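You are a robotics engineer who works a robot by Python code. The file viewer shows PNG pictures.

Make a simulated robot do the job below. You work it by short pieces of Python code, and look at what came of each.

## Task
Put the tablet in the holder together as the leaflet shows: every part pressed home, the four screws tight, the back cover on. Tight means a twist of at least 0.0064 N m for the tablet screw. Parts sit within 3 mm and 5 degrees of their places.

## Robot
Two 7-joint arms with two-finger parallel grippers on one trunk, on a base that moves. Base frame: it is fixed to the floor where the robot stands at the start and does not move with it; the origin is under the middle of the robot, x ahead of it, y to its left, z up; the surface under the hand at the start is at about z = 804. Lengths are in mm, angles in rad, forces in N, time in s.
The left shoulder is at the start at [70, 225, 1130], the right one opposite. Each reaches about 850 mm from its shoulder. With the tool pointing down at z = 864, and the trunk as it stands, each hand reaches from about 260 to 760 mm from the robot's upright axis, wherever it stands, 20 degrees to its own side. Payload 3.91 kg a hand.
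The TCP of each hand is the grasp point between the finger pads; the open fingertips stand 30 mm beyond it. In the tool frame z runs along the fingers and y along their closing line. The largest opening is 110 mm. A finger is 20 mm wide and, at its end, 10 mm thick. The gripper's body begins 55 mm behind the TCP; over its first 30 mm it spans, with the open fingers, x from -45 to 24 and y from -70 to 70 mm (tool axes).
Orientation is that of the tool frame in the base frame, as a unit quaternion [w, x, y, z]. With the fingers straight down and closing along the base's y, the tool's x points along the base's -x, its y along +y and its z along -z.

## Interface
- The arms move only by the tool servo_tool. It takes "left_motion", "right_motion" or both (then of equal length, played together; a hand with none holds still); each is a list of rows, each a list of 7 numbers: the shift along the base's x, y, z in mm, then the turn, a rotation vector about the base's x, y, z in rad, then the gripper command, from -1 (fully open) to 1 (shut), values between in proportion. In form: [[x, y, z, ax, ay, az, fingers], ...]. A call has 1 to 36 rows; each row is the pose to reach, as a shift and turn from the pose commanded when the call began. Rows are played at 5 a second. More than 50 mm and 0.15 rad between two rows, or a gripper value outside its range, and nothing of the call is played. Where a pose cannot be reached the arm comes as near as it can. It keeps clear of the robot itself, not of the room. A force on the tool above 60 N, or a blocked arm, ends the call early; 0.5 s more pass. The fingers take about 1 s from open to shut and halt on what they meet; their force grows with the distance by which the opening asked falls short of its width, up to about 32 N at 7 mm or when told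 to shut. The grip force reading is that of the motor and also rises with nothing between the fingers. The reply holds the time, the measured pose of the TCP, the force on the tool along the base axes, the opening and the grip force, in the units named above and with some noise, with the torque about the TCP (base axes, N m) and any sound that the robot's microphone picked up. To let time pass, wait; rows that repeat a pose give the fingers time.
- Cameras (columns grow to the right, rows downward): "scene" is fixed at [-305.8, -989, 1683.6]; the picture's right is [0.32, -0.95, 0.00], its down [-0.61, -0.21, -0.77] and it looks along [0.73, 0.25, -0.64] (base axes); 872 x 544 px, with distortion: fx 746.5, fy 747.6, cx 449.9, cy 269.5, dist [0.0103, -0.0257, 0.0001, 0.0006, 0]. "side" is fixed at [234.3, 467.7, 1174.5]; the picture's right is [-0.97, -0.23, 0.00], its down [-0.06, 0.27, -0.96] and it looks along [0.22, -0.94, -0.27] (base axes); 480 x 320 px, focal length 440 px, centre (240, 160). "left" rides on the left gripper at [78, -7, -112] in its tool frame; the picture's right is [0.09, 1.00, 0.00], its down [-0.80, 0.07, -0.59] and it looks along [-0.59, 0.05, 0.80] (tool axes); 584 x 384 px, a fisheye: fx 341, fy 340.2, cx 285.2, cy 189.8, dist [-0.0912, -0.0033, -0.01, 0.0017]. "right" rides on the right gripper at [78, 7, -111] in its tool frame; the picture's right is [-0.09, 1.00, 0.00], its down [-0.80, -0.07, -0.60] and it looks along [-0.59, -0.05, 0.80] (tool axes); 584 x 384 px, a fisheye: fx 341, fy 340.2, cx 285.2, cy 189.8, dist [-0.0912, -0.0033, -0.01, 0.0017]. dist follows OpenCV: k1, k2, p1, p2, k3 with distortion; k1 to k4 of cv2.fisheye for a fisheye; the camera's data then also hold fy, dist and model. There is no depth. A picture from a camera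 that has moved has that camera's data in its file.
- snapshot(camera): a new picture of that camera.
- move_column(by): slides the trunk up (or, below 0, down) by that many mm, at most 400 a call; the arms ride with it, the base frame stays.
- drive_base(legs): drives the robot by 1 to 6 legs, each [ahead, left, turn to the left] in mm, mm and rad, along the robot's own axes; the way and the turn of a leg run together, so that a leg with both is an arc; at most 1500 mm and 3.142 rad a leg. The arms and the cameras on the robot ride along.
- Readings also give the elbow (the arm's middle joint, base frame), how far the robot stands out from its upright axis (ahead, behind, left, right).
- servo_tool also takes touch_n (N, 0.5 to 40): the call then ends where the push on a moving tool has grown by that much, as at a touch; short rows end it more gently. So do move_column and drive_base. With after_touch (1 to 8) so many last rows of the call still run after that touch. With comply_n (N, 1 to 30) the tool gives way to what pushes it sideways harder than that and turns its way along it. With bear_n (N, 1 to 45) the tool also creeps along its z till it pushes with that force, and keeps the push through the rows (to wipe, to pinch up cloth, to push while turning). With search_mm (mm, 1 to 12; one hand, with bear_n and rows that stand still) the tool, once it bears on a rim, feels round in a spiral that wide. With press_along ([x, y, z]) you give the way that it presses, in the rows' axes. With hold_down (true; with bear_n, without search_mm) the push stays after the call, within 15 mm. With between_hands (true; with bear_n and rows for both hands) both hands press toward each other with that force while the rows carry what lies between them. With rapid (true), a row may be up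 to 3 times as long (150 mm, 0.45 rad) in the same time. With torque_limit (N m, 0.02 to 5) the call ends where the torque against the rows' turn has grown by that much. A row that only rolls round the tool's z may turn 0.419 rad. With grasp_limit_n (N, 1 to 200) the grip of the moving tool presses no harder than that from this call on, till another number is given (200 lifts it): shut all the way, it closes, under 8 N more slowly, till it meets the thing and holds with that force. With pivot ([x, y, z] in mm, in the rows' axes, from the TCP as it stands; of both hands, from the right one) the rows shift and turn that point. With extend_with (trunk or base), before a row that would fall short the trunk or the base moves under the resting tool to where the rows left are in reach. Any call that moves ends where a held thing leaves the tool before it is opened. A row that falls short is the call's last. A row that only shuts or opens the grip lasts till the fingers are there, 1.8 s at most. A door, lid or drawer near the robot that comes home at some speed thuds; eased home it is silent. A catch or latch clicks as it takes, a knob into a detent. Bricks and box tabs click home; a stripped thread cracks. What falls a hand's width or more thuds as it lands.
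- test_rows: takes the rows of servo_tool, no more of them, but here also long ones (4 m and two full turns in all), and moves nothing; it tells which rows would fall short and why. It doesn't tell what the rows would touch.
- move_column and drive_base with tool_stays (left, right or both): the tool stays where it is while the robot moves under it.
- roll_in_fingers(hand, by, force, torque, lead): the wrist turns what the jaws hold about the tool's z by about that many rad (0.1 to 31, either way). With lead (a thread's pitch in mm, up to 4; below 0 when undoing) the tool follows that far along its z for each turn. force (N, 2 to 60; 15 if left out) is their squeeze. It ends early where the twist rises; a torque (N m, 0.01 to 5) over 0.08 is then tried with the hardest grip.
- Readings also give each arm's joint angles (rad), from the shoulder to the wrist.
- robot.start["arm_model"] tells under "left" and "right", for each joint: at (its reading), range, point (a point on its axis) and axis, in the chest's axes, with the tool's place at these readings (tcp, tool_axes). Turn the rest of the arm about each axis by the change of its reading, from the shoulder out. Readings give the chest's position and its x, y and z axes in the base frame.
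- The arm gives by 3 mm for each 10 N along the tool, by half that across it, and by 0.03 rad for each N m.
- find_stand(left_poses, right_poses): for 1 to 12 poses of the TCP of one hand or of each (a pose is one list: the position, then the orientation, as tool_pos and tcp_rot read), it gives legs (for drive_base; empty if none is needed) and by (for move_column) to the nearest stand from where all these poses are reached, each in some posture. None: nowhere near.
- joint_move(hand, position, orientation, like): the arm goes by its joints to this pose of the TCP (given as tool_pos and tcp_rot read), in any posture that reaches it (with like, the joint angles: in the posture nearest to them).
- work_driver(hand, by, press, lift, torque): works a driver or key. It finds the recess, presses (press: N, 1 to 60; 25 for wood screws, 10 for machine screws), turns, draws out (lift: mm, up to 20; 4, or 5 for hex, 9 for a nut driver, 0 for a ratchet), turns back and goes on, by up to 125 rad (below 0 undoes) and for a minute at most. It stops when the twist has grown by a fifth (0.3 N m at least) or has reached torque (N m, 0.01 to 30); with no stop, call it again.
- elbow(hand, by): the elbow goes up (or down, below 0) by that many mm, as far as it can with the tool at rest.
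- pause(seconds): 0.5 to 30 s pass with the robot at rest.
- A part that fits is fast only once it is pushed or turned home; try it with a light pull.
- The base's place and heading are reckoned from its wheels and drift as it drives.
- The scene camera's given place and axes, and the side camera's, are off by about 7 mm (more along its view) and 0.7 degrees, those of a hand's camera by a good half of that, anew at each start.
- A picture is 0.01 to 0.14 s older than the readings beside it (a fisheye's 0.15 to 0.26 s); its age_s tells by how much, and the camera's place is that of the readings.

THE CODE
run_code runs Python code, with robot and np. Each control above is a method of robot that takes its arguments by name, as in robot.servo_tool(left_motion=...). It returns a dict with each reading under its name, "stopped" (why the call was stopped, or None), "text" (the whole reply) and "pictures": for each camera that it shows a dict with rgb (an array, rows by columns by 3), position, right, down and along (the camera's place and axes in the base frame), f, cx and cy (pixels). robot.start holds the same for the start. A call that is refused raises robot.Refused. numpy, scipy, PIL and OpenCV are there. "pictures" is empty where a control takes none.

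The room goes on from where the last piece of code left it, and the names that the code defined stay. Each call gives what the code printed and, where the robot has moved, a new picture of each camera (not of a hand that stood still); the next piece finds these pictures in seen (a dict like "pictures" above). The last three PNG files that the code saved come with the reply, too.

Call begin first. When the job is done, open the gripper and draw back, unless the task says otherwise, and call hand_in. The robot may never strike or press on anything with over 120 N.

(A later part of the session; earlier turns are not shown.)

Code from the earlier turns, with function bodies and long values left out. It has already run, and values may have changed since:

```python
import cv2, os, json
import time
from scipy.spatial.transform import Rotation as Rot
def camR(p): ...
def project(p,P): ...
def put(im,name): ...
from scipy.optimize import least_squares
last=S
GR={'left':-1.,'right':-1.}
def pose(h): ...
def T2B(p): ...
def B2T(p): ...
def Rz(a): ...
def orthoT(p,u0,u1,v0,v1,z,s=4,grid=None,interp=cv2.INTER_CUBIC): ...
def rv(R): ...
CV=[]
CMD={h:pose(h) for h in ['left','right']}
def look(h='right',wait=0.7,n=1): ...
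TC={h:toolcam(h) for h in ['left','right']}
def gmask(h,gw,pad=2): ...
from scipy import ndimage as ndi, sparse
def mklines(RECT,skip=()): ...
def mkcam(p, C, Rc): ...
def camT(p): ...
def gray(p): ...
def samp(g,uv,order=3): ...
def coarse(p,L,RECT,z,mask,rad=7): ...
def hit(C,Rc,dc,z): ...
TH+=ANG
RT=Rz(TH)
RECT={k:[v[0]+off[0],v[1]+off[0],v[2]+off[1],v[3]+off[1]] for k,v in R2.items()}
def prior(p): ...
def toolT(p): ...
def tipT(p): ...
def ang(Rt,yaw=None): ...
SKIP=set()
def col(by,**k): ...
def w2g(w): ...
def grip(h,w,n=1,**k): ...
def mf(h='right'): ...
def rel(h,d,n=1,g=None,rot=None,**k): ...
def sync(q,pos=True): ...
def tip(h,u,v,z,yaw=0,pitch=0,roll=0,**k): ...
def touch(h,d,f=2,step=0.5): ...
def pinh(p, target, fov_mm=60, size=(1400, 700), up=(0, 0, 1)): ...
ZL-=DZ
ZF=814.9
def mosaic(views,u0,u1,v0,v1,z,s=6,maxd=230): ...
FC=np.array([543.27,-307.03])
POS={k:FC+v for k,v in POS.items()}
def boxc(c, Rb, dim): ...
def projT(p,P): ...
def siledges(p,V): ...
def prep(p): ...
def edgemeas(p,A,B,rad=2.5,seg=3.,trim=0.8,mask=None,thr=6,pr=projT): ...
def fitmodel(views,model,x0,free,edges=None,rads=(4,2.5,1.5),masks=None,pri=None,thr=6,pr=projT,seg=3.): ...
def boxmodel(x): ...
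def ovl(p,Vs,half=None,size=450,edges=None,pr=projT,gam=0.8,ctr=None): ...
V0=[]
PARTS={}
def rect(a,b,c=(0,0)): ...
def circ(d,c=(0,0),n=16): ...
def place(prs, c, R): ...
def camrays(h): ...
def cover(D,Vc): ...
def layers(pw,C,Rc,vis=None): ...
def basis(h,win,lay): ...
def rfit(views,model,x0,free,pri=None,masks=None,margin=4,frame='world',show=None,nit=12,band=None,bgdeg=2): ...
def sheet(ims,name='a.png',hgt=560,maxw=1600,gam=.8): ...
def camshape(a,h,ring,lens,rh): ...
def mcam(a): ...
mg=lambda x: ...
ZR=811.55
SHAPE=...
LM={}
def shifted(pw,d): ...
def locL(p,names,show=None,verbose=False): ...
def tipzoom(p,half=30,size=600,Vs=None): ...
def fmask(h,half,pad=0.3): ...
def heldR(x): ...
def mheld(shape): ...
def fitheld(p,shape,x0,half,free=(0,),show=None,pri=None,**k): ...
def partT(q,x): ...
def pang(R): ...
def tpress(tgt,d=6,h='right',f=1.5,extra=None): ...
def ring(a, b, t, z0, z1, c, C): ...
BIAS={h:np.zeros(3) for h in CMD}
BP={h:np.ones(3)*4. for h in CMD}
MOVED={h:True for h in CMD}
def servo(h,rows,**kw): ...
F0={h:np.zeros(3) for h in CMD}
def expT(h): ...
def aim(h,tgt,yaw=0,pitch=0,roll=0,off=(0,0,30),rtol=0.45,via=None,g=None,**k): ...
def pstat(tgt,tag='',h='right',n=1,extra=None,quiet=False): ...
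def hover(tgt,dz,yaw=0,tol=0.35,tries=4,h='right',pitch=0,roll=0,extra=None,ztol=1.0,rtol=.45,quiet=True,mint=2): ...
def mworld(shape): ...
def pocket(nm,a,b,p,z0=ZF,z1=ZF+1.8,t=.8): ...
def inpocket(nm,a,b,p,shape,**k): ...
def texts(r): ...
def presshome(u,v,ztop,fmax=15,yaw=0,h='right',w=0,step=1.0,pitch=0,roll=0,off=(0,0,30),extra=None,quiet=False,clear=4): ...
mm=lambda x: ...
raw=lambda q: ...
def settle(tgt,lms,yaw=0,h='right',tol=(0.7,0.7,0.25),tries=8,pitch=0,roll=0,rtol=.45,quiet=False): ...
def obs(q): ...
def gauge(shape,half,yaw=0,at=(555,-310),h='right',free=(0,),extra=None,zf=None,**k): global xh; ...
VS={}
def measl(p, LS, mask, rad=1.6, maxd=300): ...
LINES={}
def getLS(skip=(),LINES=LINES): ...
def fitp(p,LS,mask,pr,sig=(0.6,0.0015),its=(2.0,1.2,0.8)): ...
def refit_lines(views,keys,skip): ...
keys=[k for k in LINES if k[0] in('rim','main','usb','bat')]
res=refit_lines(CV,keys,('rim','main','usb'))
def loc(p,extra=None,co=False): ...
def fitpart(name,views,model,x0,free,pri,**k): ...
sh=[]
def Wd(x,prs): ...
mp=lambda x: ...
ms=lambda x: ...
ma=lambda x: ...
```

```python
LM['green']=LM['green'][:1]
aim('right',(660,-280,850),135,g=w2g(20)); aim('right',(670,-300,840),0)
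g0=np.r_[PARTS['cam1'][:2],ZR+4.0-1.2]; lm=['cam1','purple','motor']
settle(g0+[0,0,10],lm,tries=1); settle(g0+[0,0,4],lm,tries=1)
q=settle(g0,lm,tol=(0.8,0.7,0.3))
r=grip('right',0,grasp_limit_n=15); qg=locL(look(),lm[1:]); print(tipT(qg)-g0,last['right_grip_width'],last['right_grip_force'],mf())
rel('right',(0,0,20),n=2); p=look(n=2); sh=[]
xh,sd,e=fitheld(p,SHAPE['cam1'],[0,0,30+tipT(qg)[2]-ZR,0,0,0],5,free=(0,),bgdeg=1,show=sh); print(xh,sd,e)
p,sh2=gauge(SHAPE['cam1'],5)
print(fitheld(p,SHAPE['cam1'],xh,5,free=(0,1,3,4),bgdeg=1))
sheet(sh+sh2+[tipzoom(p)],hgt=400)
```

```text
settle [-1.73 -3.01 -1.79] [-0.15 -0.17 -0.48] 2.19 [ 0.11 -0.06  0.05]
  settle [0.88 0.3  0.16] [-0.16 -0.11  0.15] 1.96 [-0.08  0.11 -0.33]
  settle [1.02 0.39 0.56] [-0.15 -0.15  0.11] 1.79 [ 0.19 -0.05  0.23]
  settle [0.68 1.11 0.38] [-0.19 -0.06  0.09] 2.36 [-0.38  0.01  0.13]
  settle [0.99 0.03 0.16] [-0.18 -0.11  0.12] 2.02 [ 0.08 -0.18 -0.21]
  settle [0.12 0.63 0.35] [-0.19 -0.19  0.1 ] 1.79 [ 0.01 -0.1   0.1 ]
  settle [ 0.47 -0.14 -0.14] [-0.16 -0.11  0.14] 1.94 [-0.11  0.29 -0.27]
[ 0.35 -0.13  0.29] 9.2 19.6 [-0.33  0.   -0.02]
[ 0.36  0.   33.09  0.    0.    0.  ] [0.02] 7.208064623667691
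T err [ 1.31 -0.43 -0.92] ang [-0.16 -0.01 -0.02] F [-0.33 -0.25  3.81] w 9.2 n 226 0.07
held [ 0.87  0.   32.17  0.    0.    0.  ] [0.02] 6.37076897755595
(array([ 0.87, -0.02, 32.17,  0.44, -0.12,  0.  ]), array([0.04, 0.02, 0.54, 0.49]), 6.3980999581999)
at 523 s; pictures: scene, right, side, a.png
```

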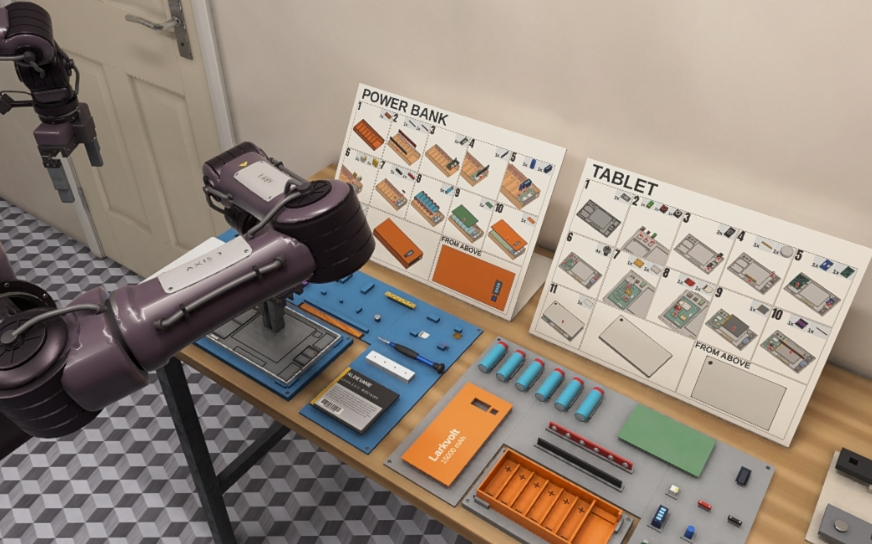

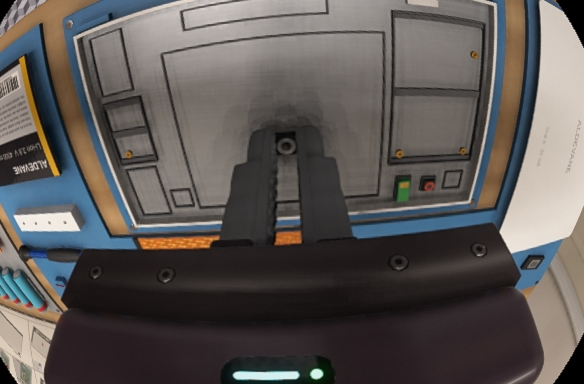

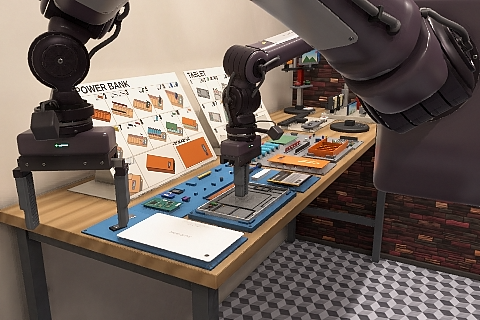

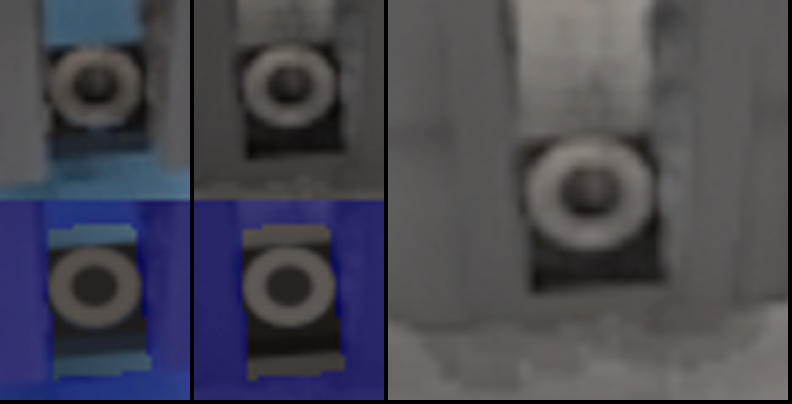

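```python
tgt=np.r_[POS['cam1'],ZF]
aim('right',tgt+[0,0,14],off=xh[:3]); q=hover(tgt,6,tol=.4)
def seat(tgt,yaw=0,h='right',tol=0.3,zmax=None,tries=8,extra=None,d=6):
    # lower till touch; if it stops too high and off centre, lift a little, correct, and try again
    for i in range(tries):
        r=rel(h,(0,0,-d),n=int(d/.4),touch_n=1.2); q=pstat(tgt,'seat',h,extra=extra)
        e=q['err']
        if (zmax is not None and e[2]<zmax) or np.abs(e[:2]).max()<tol: return q
        servo(h,[list(T2B([0,0,1.5]))+[0,0,0,GR[h]],list(T2B([-e[0]*.7,-e[1]*.7,2]))+[0,0,0,GR[h]]]); d=4
    return q
q=seat(tgt); print(tipT(q)-[0,0,ZF])
```

```text
hover 2 [-0.28 -0.03  5.87] [-0.07 -0.01 -0.1 ] n 170 0.09
seat err [-0.46 -0.51  4.01] ang [-0.07 -0.02 -0.1 ] F [0.25 0.05 0.21] w 9.2 n 167 0.09
seat err [-0.16  1.11  3.99] ang [-0.11 -0.08 -0.13] F [0.2  0.35 0.44] w 9.2 n 164 0.09
seat err [ 0.76 -0.53  3.94] ang [-0.11  0.01 -0.08] F [-0.24 -0.61 -0.01] w 9.1 n 165 0.08
seat err [ 0.26 -0.13  3.91] ang [-0.1  -0.01 -0.07] F [-0.4  -0.57  1.33] w 9.1 n 165 0.09
[ 591.4  -217.16    6.08]
at 540 s; pictures: scene, right, side
```

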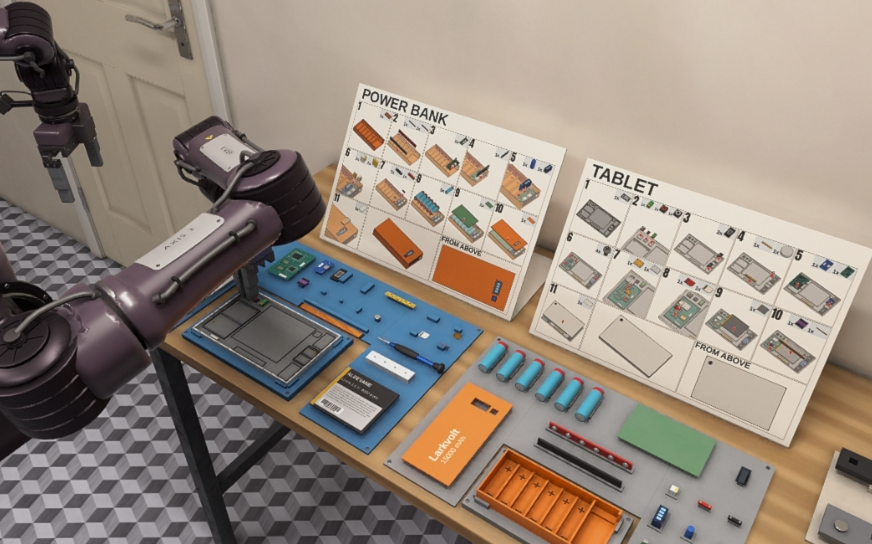

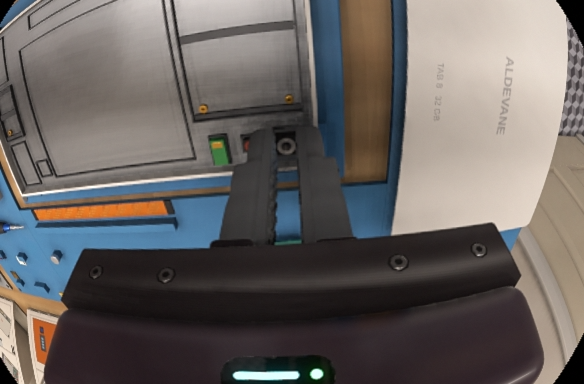

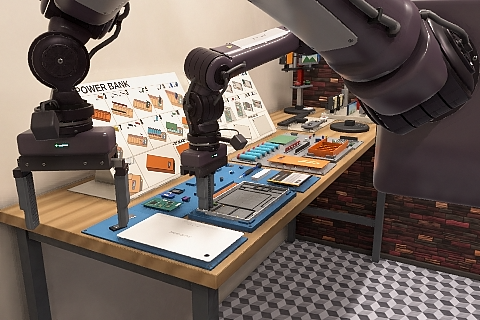

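```python
servo('right',[list(T2B([0,0.2,0.3]))+[0,0,0,w2g(14)]]); q=pstat(tgt)
rel('right',(0,0,12),n=3); grip('right',60)
def twoview(shape,tgt,x0=None,free=(0,1,2,3),yaws=(0,90),h='right',z=830,**k):
    vs=[]
    for yw in yaws:
        d=Rz(np.radians(yw))@[8,0,0]; aim(h,np.r_[tgt[:2]+d[:2],z],yw); vs.append(obs(loc(look(h,n=2))))
    sh=[]; x0=np.r_[tgt+[0,0,.5],0,0,0] if x0 is None else x0
    x,sd,e=rfit(vs,mworld(shape),x0,free,show=sh,margin=1,bgdeg=1,**k); print('sits',x-np.r_[tgt,0,0,0],sd,round(e,1)); return sh,vs,x
sh,vs,x=twoview(SHAPE['cam1'],tgt,free=(0,1,2,3,4,5))
sheet(sh+[ovl(v,[np.zeros((0,3))],30,500,ctr=projT(v,tgt+[0,0,2])) for v in vs],hgt=400)
```

```text
err [0.27 0.24 4.38] ang [-0.13  0.09 -0.02] F [-0.02 -0.21  0.39] w 13.8 n 168 0.1
sits [-0.02  0.2   0.52  0.11  0.35 -0.26] [0.03 0.03 0.03 0.34 0.37 0.4 ] 9.9
at 549 s; pictures: scene, right, side, a.png
```

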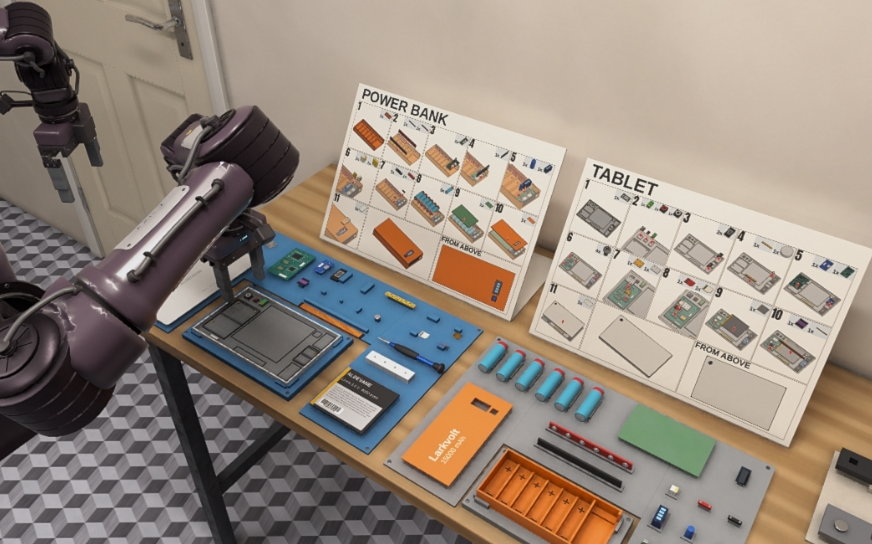

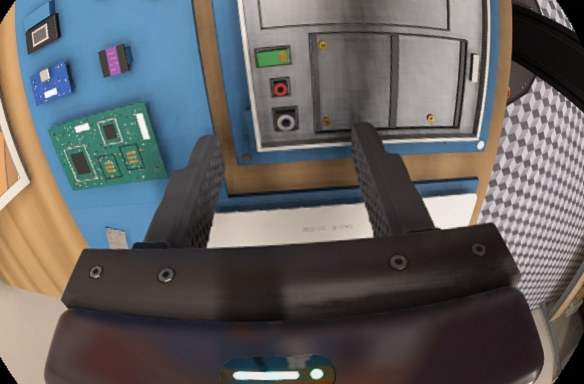

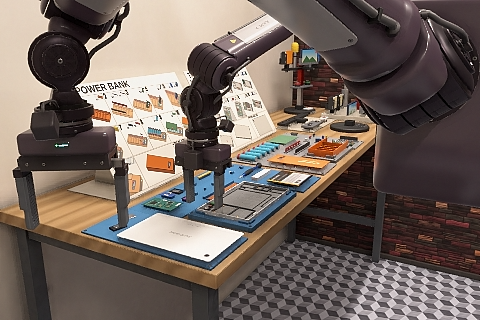

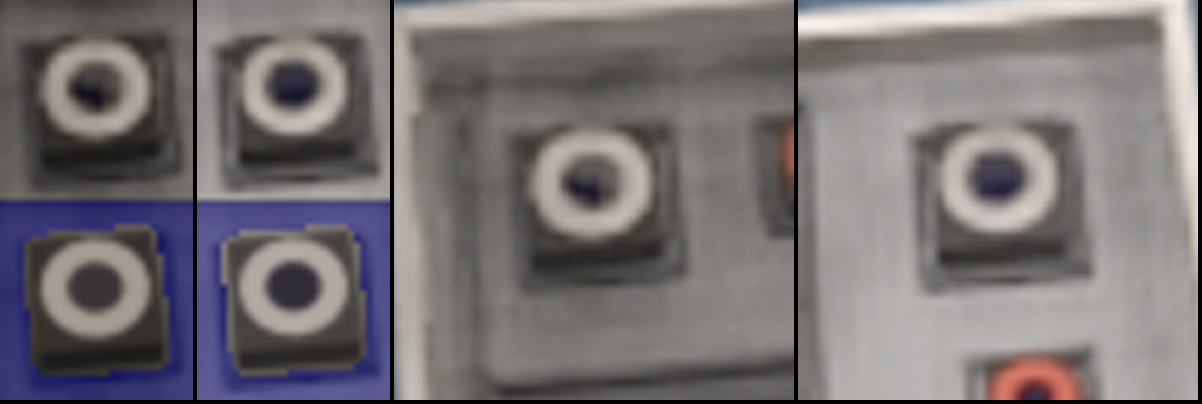

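```python
SKIP.add('cam1')
aim('right',(588,-220,835),0)
q=presshome(589,-219.5,ZF+4.8,fmax=12,step=1.5)
grip('right',60); sh,vs,x=twoview(SHAPE['cam1'],tgt,free=(0,1,2,3,4,5))
for nm in ['cam2','green']:
    t=np.r_[POS[nm],ZF,0,0,0]; x,sd,e=rfit(vs,mworld(SHAPE[nm]),t+[0,0,.6,0,0,0],range(4),margin=1,bgdeg=1); print(nm,x-t)
```

```text
>> heard: snap
['heard: snap', "stopped in row 12 (right hand): the force on the tool changed by as much as was asked; the commanded pose now lies on the row's line, as far along as the tool got"]
  touch at [-0.48 -0.21  0.53] F [ 0.23 -0.43  0.77]
   at [-0.41 -0.17  0.39] F [-0.89 -1.24  3.47]
   at [-0.46 -0.13  0.39] F [-0.16 -2.95  6.88]
   at [-0.41 -0.15  0.32] F [-1.21 -2.22  9.23]
   at [-0.4  -0.16  0.3 ] F [-1.94 -2.56 11.16]
  end [-0.4  -0.16  0.3 ] [-1.94 -2.56 11.16]
sits [ 0.   -0.12  0.69  0.21  0.14 -0.88] [0.04 0.04 0.04 0.39 0.48 0.48] 10.4
cam2 [ 0.12  0.02  0.77 -0.29  0.    0.  ]
green [-0.07  0.03  0.52  2.66  0.    0.  ]
at 571 s; pictures: scene, side
```

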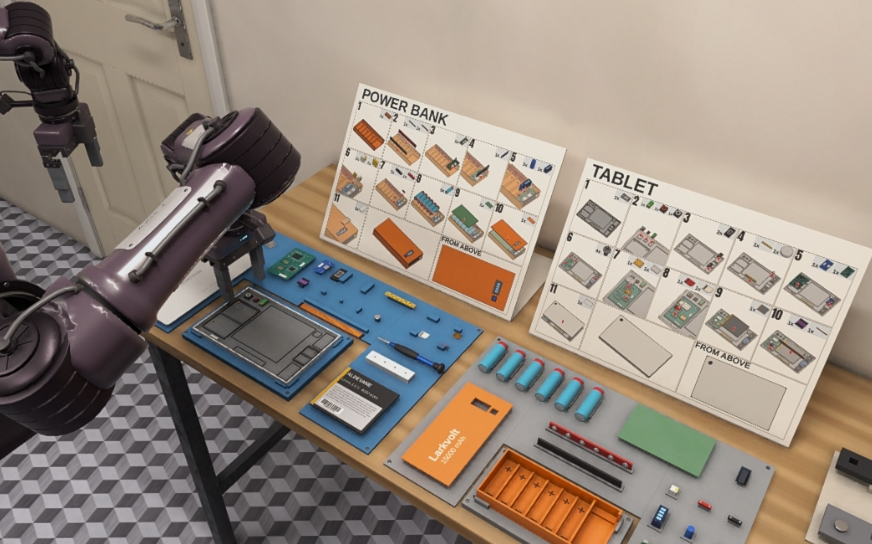

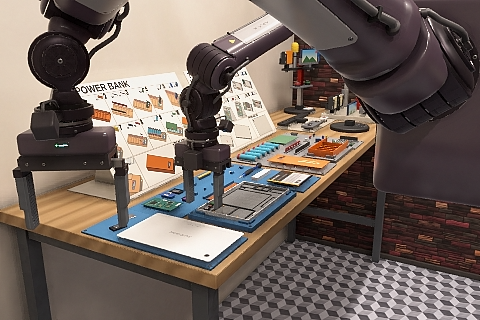

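```python
OFF=np.zeros(3)
def upd(r):
    global last
    r=dict(r)
    for k in ['left_tool_pos','right_tool_pos','chest position']:
        if k in r: r[k]=np.array(r[k],float)+OFF
    last=r; return r
def snap(c):
    p=dict(robot.snapshot(camera=c)['pictures'][c])
    if c in('left','right'): p['position']=p['position']+OFF
    return p
def drive(legs):
    r=upd(robot.drive_base(legs=legs)); print(r['stopped'],r['robot x, y, heading'])
    upd(robot.pause(seconds=0.7))
    for h in CMD: CMD[h]=pose(h); BIAS[h]=np.zeros(3); BP[h]=np.ones(3)*4
def register(h='right',poses=[(560,-260,850,0),(560,-360,850,0),(545,-300,850,90),(530,-300,850,180)]):
    global OFF,TH,RT
    ds=[];ys=[];Cs=[];Ps=[]
    for a in poses:
        aim(h,a[:3],a[3]); p=look(h); q0=prior(p); m=gmask(h,p['gw']); C,Rc=camT(q0)
        d=coarse(q0,mklines(RECT,SKIP),RECT,ZL,m,rad=9) if 'bat' not in SKIP else np.zeros(3)
        q=fitp(mkcam(q0,C-d,Rc),getLS(SKIP),m,(C-d,Rc),sig=(2,.006),its=(3,2,1.2,.8))
        y=rv(camT(q)[1].T@Rc); print(camT(q)[0]-C,y,q['n'],round(q['rms'],2)); ys.append(y[2]); Cs.append(camT(q)[0]); Ps.append(q0['position'])
    TH-=np.radians(np.mean(ys)); RT=Rz(TH)
    d=np.mean([T2B(c)-p for c,p in zip(Cs,Ps)],0); OFF=OFF+d; print('TH',TH,'OFF',OFF)
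    upd(robot.pause(seconds=.5))
    for k in CMD: CMD[k]=pose(k); BIAS[k]=np.zeros(3); BP[k]=np.ones(3)*2
aim('right',(560,-380,880),0)
drive([[5,90,0]])
register()
q=obs(loc(look())); print(tipT(q)-tipT(prior(q['raw'])),ang(toolT(q)[1]),ang(toolT(prior(q['raw']))[1]),B2T(last['chest position']))
```

```text
None [62.2, -154.3, -0.263]
[-0.33 -1.33  0.  ] [-0. -0. -0.] 235 0.37
[ 0.   -0.33 -0.  ] [-0.  0.  0.] 196 0.07
[ 0.67 -0.    0.  ] [-0.  0.  0.] 106 0.21
[ 0.67  0.33 -0.  ] [-0. -0. -0.] 187 0.4
TH -0.26974997517998867 OFF [ 0.15 -0.39 -0.  ]
[ 0.31  0.42 -0.69] [179.89   0.04  -0.08] [179.92   0.06  -0.12] [ 108.56 -133.9  1135.3 ]
at 590 s; pictures: scene, right, left, side
```

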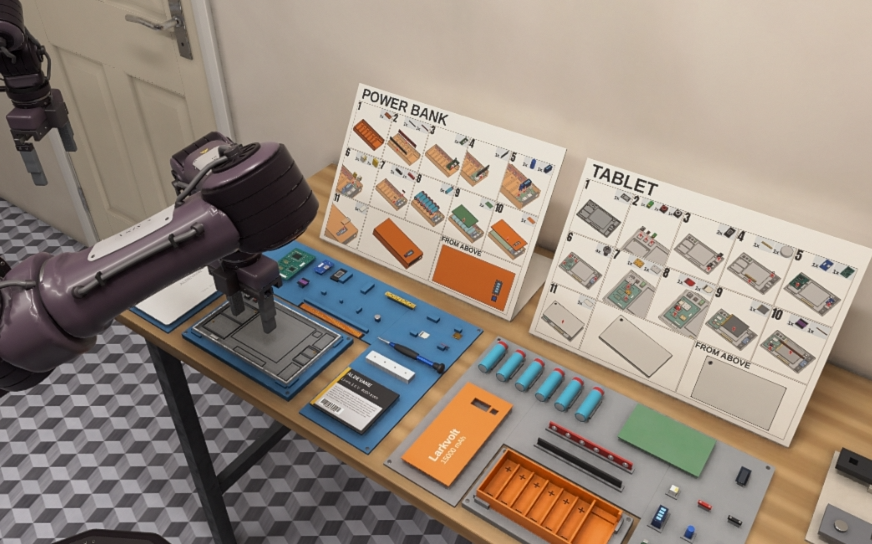

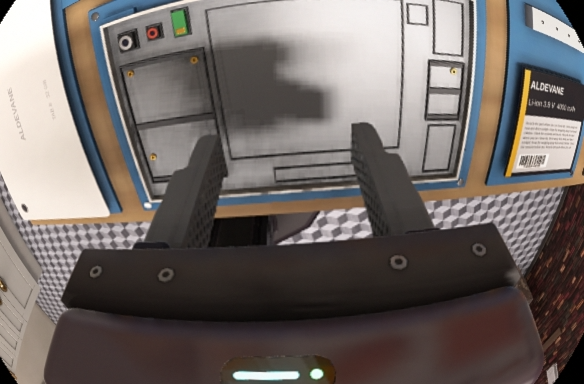

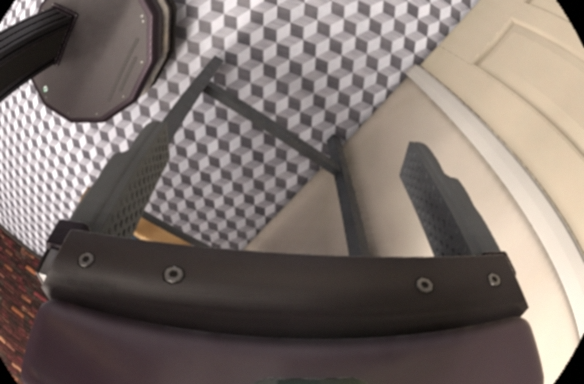

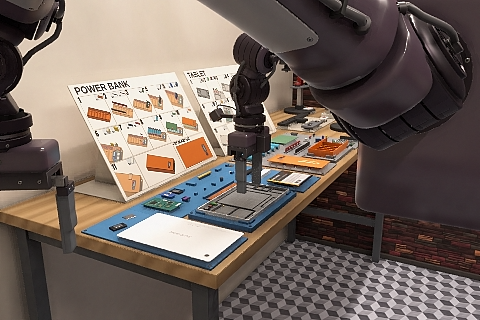

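```python
def fitp(p,LS,mask,pr,sig=(0.6,0.0015),its=(2.4,1.2,0.8)):
    C0,Rc0=pr; C,Rc=camT(p); x=np.r_[C-C0,Rot.from_matrix(Rc0.T@Rc).as_rotvec()]; S_=np.r_[[sig[0]]*3,[sig[1]]*3]; eps=np.r_[[.01]*3,[1e-4]*3]
    for rad in its:
        l,dc,_=measl(p,LS,mask,rad); n=np.arange(len(l)); ax=l[:,1].astype(int); r=np.zeros(0)
        f=lambda x:(hit(C0+x[:3],Rc0@Rot.from_rotvec(x[3:]).as_matrix(),dc,l[:,5])[n,ax]-l[:,2])/0.15
        for it in range(14 if len(l) else 0):
            r=f(x); J=np.stack([(f(x+np.eye(6)[i]*eps[i])-r)/eps[i] for i in range(6)],1)
            w=1/np.sqrt(1+r*r) if (it<7 or rad>1.5) else 1/(1+r*r/2)
            x=x-np.linalg.solve((J.T*w)@J+np.diag(1/S_**2),(J.T*w)@r+x/S_**2)
        p=mkcam(p,C0+x[:3],Rc0@Rot.from_rotvec(x[3:]).as_matrix())
    p['n']=len(l); p['rms']=float(np.median(np.abs(r))*.15*1.48) if len(l) else 9
    return p
register(poses=[(530,-300,850,180),(545,-300,850,90),(560,-260,850,0),(560,-360,850,0)])
for k in VS:
    if k[1]==-480: continue
    q=VS[k]; q2=fitp(q,getLS({'cam2','green'}),gmask('right',0),camT(q),sig=(1,.002)); print(k,camT(q2)[0]-camT(q)[0],q2['n'],round(q2['rms'],2)); VS[k]=q2
for q in V0[:2]:
    q2=fitp(q,getLS(),gmask('right',110),camT(q),sig=(1,.002)); print(camT(q2)[0]-camT(q)[0],q2['n'],round(q2['rms'],2))
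```

```text
[ 0.57 -0.76 -0.52] [ 0.03 -0.04 -0.11] 186 0.07
[-1.17 -0.88  0.02] [ 0.12 -0.01 -0.05] 113 0.05
[-0.52 -0.   -0.15] [ 0.01 -0.09  0.02] 236 0.08
[ 0.61  0.6  -0.15] [-0.08 -0.04 -0.1 ] 196 0.04
TH -0.26870167916691323 OFF [ 0.43 -0.16 -0.2 ]
(90, -260) [0.25 0.57 0.07] 158 0.07
(90, -340) [0.4  0.62 0.01] 199 0.06
(90, -420) [ 0.41  0.56 -0.03] 119 0.07
(270, -440) [0.29 0.64 0.12] 119 0.04
(270, -360) [0.25 0.7  0.04] 191 0.05
(270, -280) [ 0.29  0.67 -0.09] 181 0.05
(270, -200) [ 0.25  0.56 -0.05] 88 0.07
[0.27 0.69 0.02] 136 0.05
[ 0.39  0.61 -0.15] 187 0.06
at 601 s; pictures: scene, right, side
```

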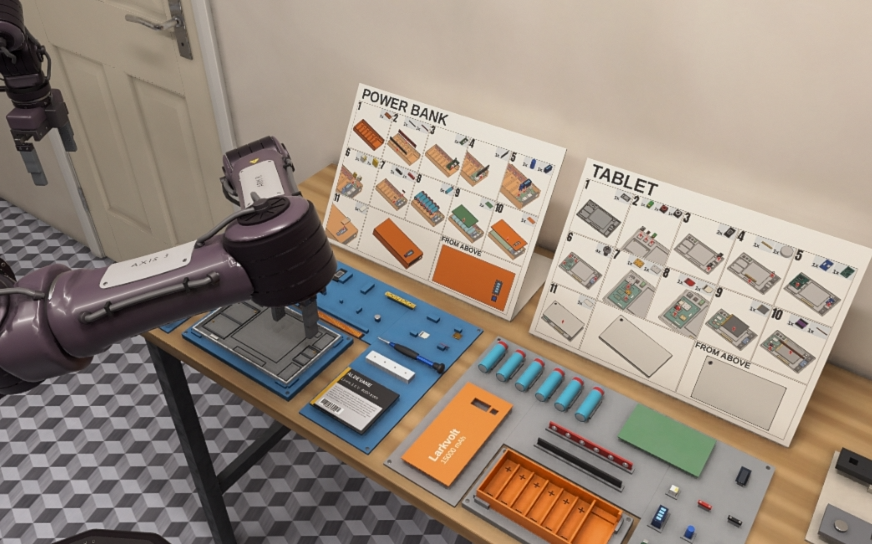

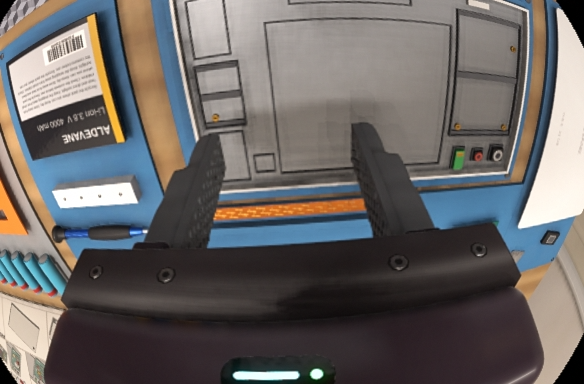

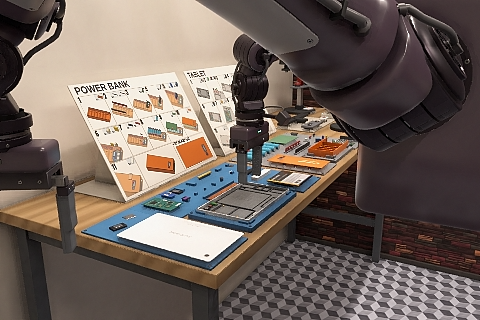

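```python
ZM=805.5
x=PARTS['spk1']; SHAPE['spk']=[(rect(32,18),0,3.55),(rect(x[5],x[6]),3.55,3.65),(rect(x[7],x[8]),3.65,3.65)]
def rotshape(shape,deg): M=Rz(np.radians(deg))[:2,:2]; return [(P@M.T,a,b) for P,a,b in shape]
g0=np.r_[x[:2],ZM+3.55-1.5]
aim('right',(680,-300,850),90,g=w2g(44))
q=settle(g0+[0,0,25],None,90,tries=1); print(q['n'])
q=settle(g0+[0,0,9],None,90,tries=1); print(q['n'])
sh=[]; xx,sd,e=rfit([q],ms,x,[0,1,3],show=sh); print(xx-x,sd)
sheet(sh+[tipzoom(q,half=70)],hgt=500)
```

```text
settle [-1.2   0.12 -1.59] [89.96 -0.16  0.15] 0.09 [-0.01 -0.11 -0.01]
93
  settle [ 0.01 -0.09  0.78] [89.97 -0.21  0.11] 0.11 [ 0.22 -0.18  0.19]
67
[ 0.09 -0.71  0.    0.12  0.    0.    0.    0.    0.  ] [0.01 0.01 0.08]
at 607 s; pictures: scene, right, side, a.png
```

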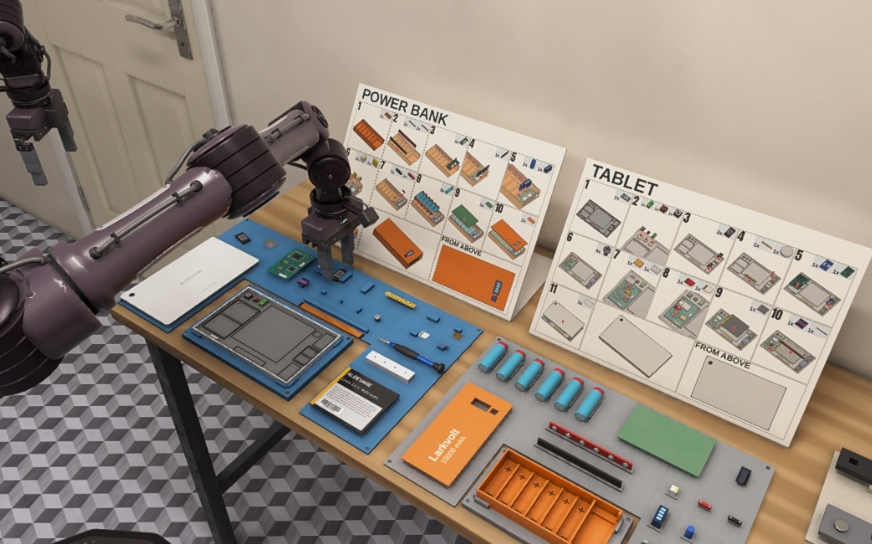

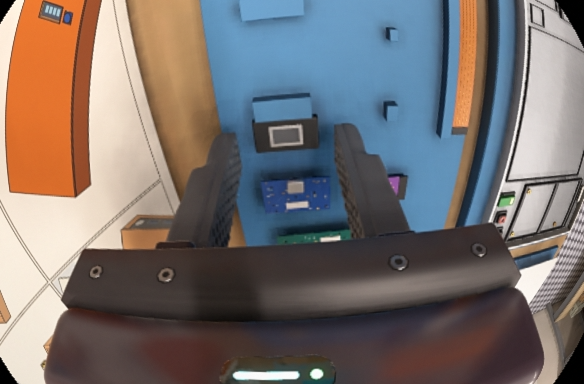

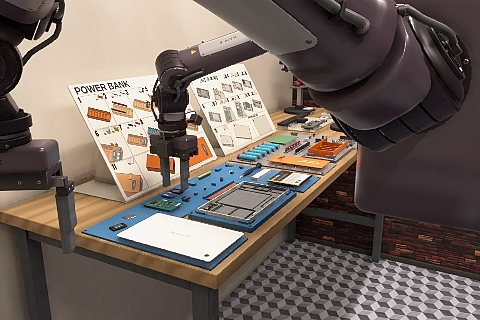

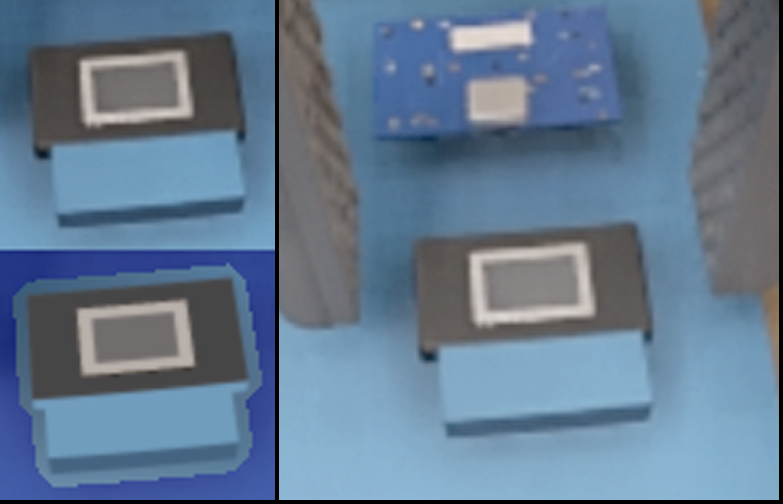

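```python
q=settle(g0+[0,0,2],None,90,tries=1)
rel('right',(0,0,-6),n=15,touch_n=1.5); rel('right',(0,0,-.6)); q=loc(look()); zmat=tipT(q)[2]; print('mat',tipT(q),mf())
g0[2]=zmat+2.1
q=settle(g0,None,90,tol=(1.0,1.0,.3))
r=grip('right',0,grasp_limit_n=15); qg=loc(look()); print(tipT(qg)-g0,last['right_grip_width'],last['right_grip_force'],mf())
rel('right',(0,1,20),n=4); p=look(n=2); sh=[]
shp=rotshape(SHAPE['spk'],-90)
xh,sd,e=fitheld(p,shp,[0,0,30+tipT(qg)[2]-zmat,0,0,0],16,free=(0,),bgdeg=1,show=sh); print(xh,sd,e)
sheet(sh+[tipzoom(p,half=50)],hgt=400)
```

```text
settle [0.31 0.43 0.18] [89.99 -0.24  0.11] 0.13 [ 0.03  0.33 -0.11]
mat [ 734.4  -297.2   805.04] [-0.14  0.08  0.26]
  settle [1.37 0.74 1.83] [90.02 -0.27  0.16] 0.35 [-0.18  0.15  0.08]
  settle [ 0.57 -0.76  0.9 ] [89.98 -0.31  0.15] 0.15 [0.48 0.1  0.11]
  settle [ 1.   -0.88  1.  ] [89.97 -0.29  0.13] 0.15 [ 0.34 -0.02 -0.08]
  settle [ 0.13 -1.67  0.51] [90.02 -0.32  0.12] 0.19 [-0.17 -0.24  0.28]
  settle [ 1.25 -0.37  0.44] [89.94 -0.29  0.15] 0.21 [-0.31  0.21 -0.09]
  settle [ 0.03  0.2  -0.62] [89.99 -0.33  0.19] 0.17 [ 0.3  -0.   -0.31]
  settle [ 0.33  0.66 -0.48] [89.99 -0.33  0.21] 0.22 [0.08 0.07 0.32]
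  settle [-0.75  0.32 -1.29] [90.06 -0.38  0.19] 0.18 [ 0.1   0.18 -0.1 ]
[-1.04  0.59 -1.2 ] 31.1 15.3 [ 0.08 -0.03 -0.25]
[ 0.49  0.   30.9   0.    0.    0.  ] [0.01] 12.30982084581957
at 628 s; pictures: scene, right, side, a.png
```

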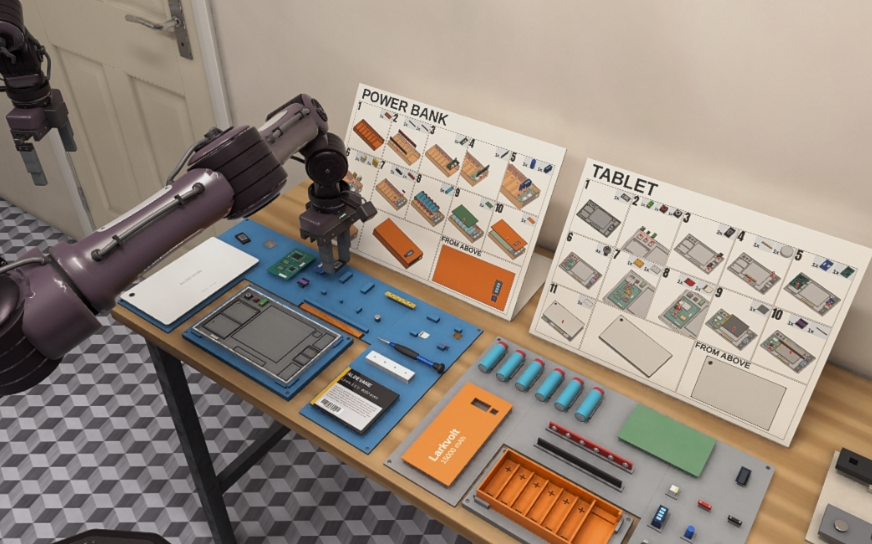

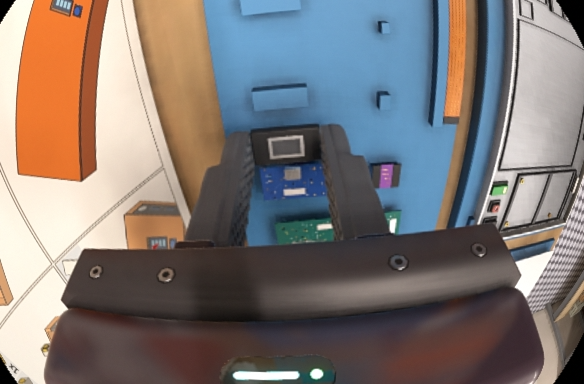

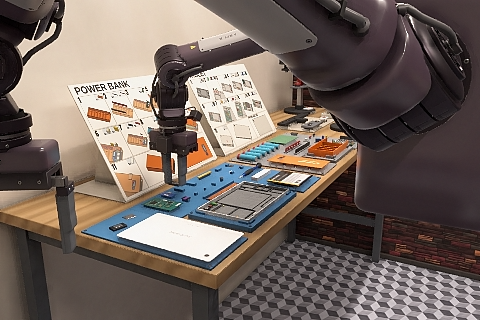

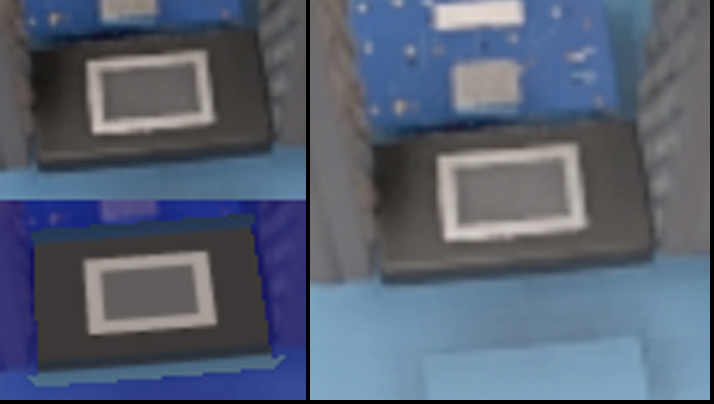

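```python
def hmask(h,xh,shape,pad=2.5):
    m=np.ones((384,584),np.uint8); pts=np.concatenate([np.r_[B,T] for B,T in mheld(shape)(xh)])
    uv=project(TC[h],pts); cv2.fillConvexPoly(m,cv2.convexHull(np.round(uv).astype(np.int32)),0)
    return cv2.erode(m,np.ones((int(pad*4)+1,)*2,np.uint8))
EX=hmask('right',xh,shp)
aim('right',(690,-300,845),90); aim('right',(550,-315,835),90); q=obs(loc(look(),EX))
def trial(name,fn,n=10):
    E=[]
    for i in range(n):
        fn(i); E.append(tipT(loc(look(),EX))-B2T(CMD['right'][0])+[0,0,30])
    E=np.array(E); print(name,'mean',E.mean(0),'sd',E.std(0),'sd of steps/1.41',np.diff(E,axis=0).std(0)/1.41); return E
g=GR['right']
E1=trial('via',lambda i:servo('right',[[0,0,1.5,0,0,0,g],[0,0,0,0,0,0,g]]),14)
E2=trial('via+hold',lambda i:servo('right',[[0,0,1.5,0,0,0,g]]+[[0,0,0,0,0,0,g]]*6))
E3=trial('updown 2',lambda i:servo('right',[[0,0,2*(-1)**i,0,0,0,g]]))
E4=trial('slow',lambda i:rel('right',(0,0,2*(-1)**i),n=8,touch_n=3))
E5=trial('col',lambda i:col(2*(-1)**i))
print(E1.T); print(E3.T); print(E5.T)
```

```text
via mean [-0.97 -0.37  0.63] sd [0.54 0.54 0.46] sd of steps/1.41 [0.51 0.43 0.38]
via+hold mean [-0.67 -0.56  0.32] sd [0.32 0.53 0.49] sd of steps/1.41 [0.35 0.49 0.48]
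updown 2 mean [-0.89 -0.92  0.44] sd [0.53 0.52 0.41] sd of steps/1.41 [0.41 0.39 0.36]
slow mean [-0.64 -0.42  0.41] sd [0.48 0.41 0.42] sd of steps/1.41 [0.49 0.44 0.45]
col mean [-0.25 -0.58  0.29] sd [0.18 0.33 0.21] sd of steps/1.41 [0.18 0.25 0.25]
[[-2.32 -1.04  0.1  -1.2  -0.75 -0.08 -1.13 -0.76 -0.97 -1.3  -0.94 -0.99 -1.21 -0.97]
 [-0.88 -0.41  0.09 -1.07 -1.16  0.05  0.26  0.19 -0.58 -0.91 -0.98 -0.36  0.33  0.28]
 [ 1.52  0.52  0.29  0.64  0.12 -0.45  0.41  0.84  0.88  0.51  0.93  0.47  1.18  0.93]]
[[-1.31 -0.98 -1.14 -0.11  0.04 -0.28 -1.4  -1.06 -1.47 -1.16]
 [-0.44 -0.46 -0.83 -0.29 -0.36 -1.64 -1.59 -1.69 -0.89 -1.02]
 [ 1.03  0.53  0.72  0.08 -0.43  0.25  0.37  0.76  0.22  0.85]]
[[-0.34 -0.19  0.01 -0.06 -0.44 -0.51 -0.08 -0.46 -0.31 -0.12]
 [-0.71 -0.71 -0.78 -0.48 -1.08 -0.81 -0.87 -0.07 -0.12 -0.16]
 [ 0.33  0.72  0.17  0.24  0.14  0.19  0.13  0.57  0.    0.41]]
at 725 s; pictures: scene, right, side
```

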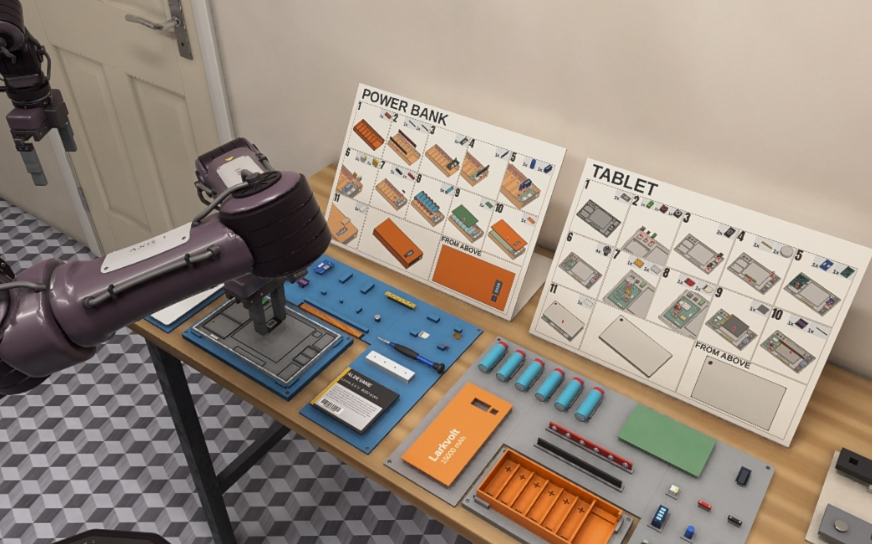

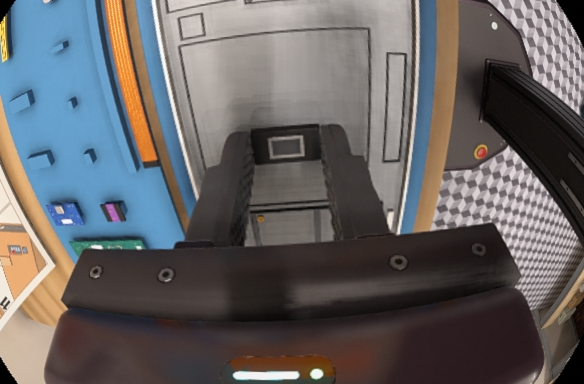

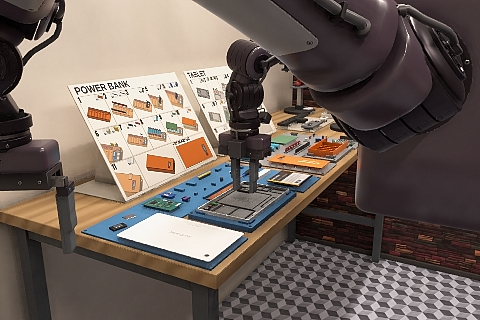

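```python
_col=col
def col(by,**k):
    r=_col(by,**k)
    for h in CMD: MOVED[h]='col'; BP[h]=BP[h]+.002
    return r
def obs(q):
    h=q['hand']; t,R=toolT(q); CMD[h]=(CMD[h][0],RT@R)
    if MOVED[h] and np.linalg.norm(mf(h)-F0[h])<0.9:
        Rn=(0.06 if MOVED[h]=='col' else 0.35)+(0 if q.get('n',0)>0 else 0.2)
        K=BP[h]/(BP[h]+Rn); BIAS[h]=BIAS[h]+K*(t-B2T(CMD[h][0])-BIAS[h]); BP[h]=BP[h]*(1-K); MOVED[h]=False
    return q
def fine(tgt,yaw=0,off=(0,0,30),locf=None,h='right',tol=(.3,.3,.3),tries=8,pitch=0,roll=0,up=2.,rtol=.45,must=True,verbose=False):
    locf=locf or (lambda p:loc(p,EX)); off=np.array(off,float); tgt=np.asarray(tgt,float)
    for i in range(tries):
        col(up); aim(h,tgt+[0,0,up],yaw,pitch,roll,off=off,rtol=rtol); col(-up)
        q=obs(locf(look(h))); t,R=toolT(q); e=t+R@off-tgt
        if verbose: print('   fine',e,ang(R),q['n'],round(q['rms'],2),mf(h))
        if (np.abs(e)<tol).all(): break
    else:
        if must: raise RuntimeError('fine did not settle %s %s'%(e,mf(h)))
    print('fine',i+1,e,ang(R),'n',q['n'],round(q['rms'],2),'F',mf(h)); q['err']=e; return q
t=np.array([550,-315,ZF]); aim('right',t+[0,0,4],90,off=xh[:3]); q=tpress(t,7,extra=EX); c0_,R_=partT(q,xh)
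grip('right',40); rel('right',(0,0,5)); q=obs(loc(look(n=2)))
x,sd,e=rfit([q],mworld(SHAPE['spk']),np.r_[c0_[:2],ZF,0,0,0],[0,1,3],masks=[fmask('right',20.5)]); print(x,sd,e)
EX=None
g0=np.r_[x[:2],ZF+2.3]
q=fine(g0,90,tol=(.4,.6,.2),verbose=True)
r=grip('right',0,grasp_limit_n=15); qg=loc(look()); print(tipT(qg)-g0,last['right_grip_width'],last['right_grip_force'],mf())
xh=np.array([0,0,30+tipT(qg)[2]-ZF,0,0,0]); rel('right',(0,0,8),n=2); p=look(n=2); sh=[]
xh,sd,e=fitheld(p,shp,xh,16,free=(0,),bgdeg=1,show=sh); print(xh,sd,e); print(fitheld(p,shp,xh,16,free=(0,1,3,4),bgdeg=1))
EX=hmask('right',xh,shp)
```

```text
T err [2.06 1.42 1.28] ang [90.06  0.24 -0.04] F [-0.03 -0.22  1.12] w 31.1 n 119 0.06
[ 552.28 -312.91  814.9     0.59    0.      0.  ] [0.01 0.01 0.07] 12.00667922289929
   fine [ 1.31  0.07 -0.27] [90.06 -0.26 -0.03] 115 0.06 [-0.16  0.21 -0.42]
   fine [0.41 0.3  0.3 ] [90.03 -0.27 -0.02] 114 0.05 [ 0.06 -0.08 -0.11]
   fine [-0.05 -0.4   0.83] [90.06 -0.32 -0.  ] 115 0.06 [0.11 0.   0.2 ]
   fine [ 0.54 -0.18  0.86] [90.03 -0.22 -0.01] 115 0.06 [0.15 0.34 0.19]
   fine [-0.33 -0.14  0.11] [90.05 -0.29 -0.04] 115 0.04 [ 0.24 -0.56 -0.04]
fine 5 [-0.33 -0.14  0.11] [90.05 -0.29 -0.04] n 115 0.04 F [ 0.24 -0.56 -0.04]
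[-0.09 -0.78  0.17] 31.0 15.2 [0.11 0.14 0.08]
[-0.17  0.   32.47  0.    0.    0.  ] [0.01] 13.26155409240496
(array([-0.17, -0.09, 32.47,  0.51,  0.55,  0.  ]), array([0.01, 0.02, 0.08, 0.19]), 13.229951543268669)
at 746 s; pictures: scene, right, side
```

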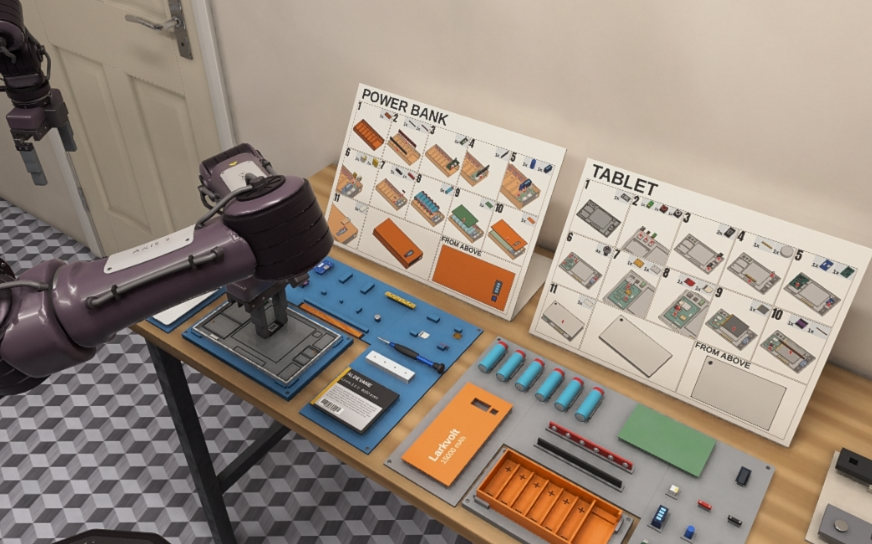

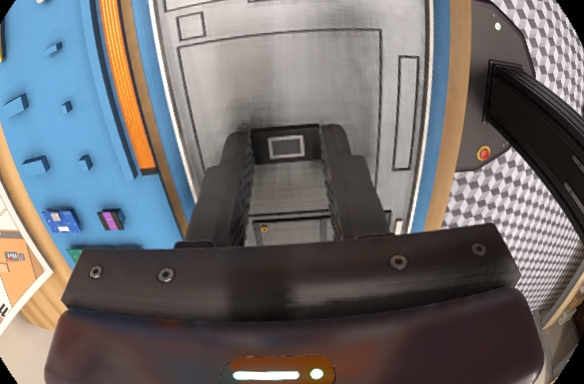

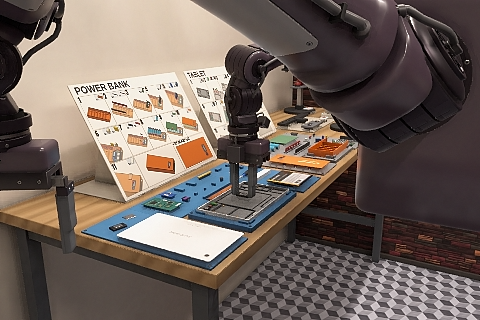

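```python
t=np.array([550,-315,ZF]); q=tpress(t,10,extra=EX)
rel('right',(0,0,-1.5)); q=pstat(t,extra=EX)
rel('right',(0,0,8),n=2)
p=look(n=2); print(fitheld(p,shp,xh,16,free=(0,),bgdeg=1)); print(fitheld(p,shp,xh,16,free=(0,2),bgdeg=1))
```

```text
T err [ 1.99  2.06 -0.17] ang [90.04  0.22 -0.04] F [-0.3  -0.12  1.13] w 31.0 n 119 0.05
 err [ 2.38  1.71 -0.34] ang [90.05  0.14 -0.07] F [0.08 0.64 4.09] w 31.0 n 119 0.05
(array([-0.2 ,  0.  , 32.47,  0.  ,  0.  ,  0.  ]), array([0.01]), 13.451844110563886)
(array([ 0.52,  0.  , 31.15,  0.  ,  0.  ,  0.  ]), array([0.05, 0.09]), 13.860693229528744)
at 755 s; pictures: scene, side
```

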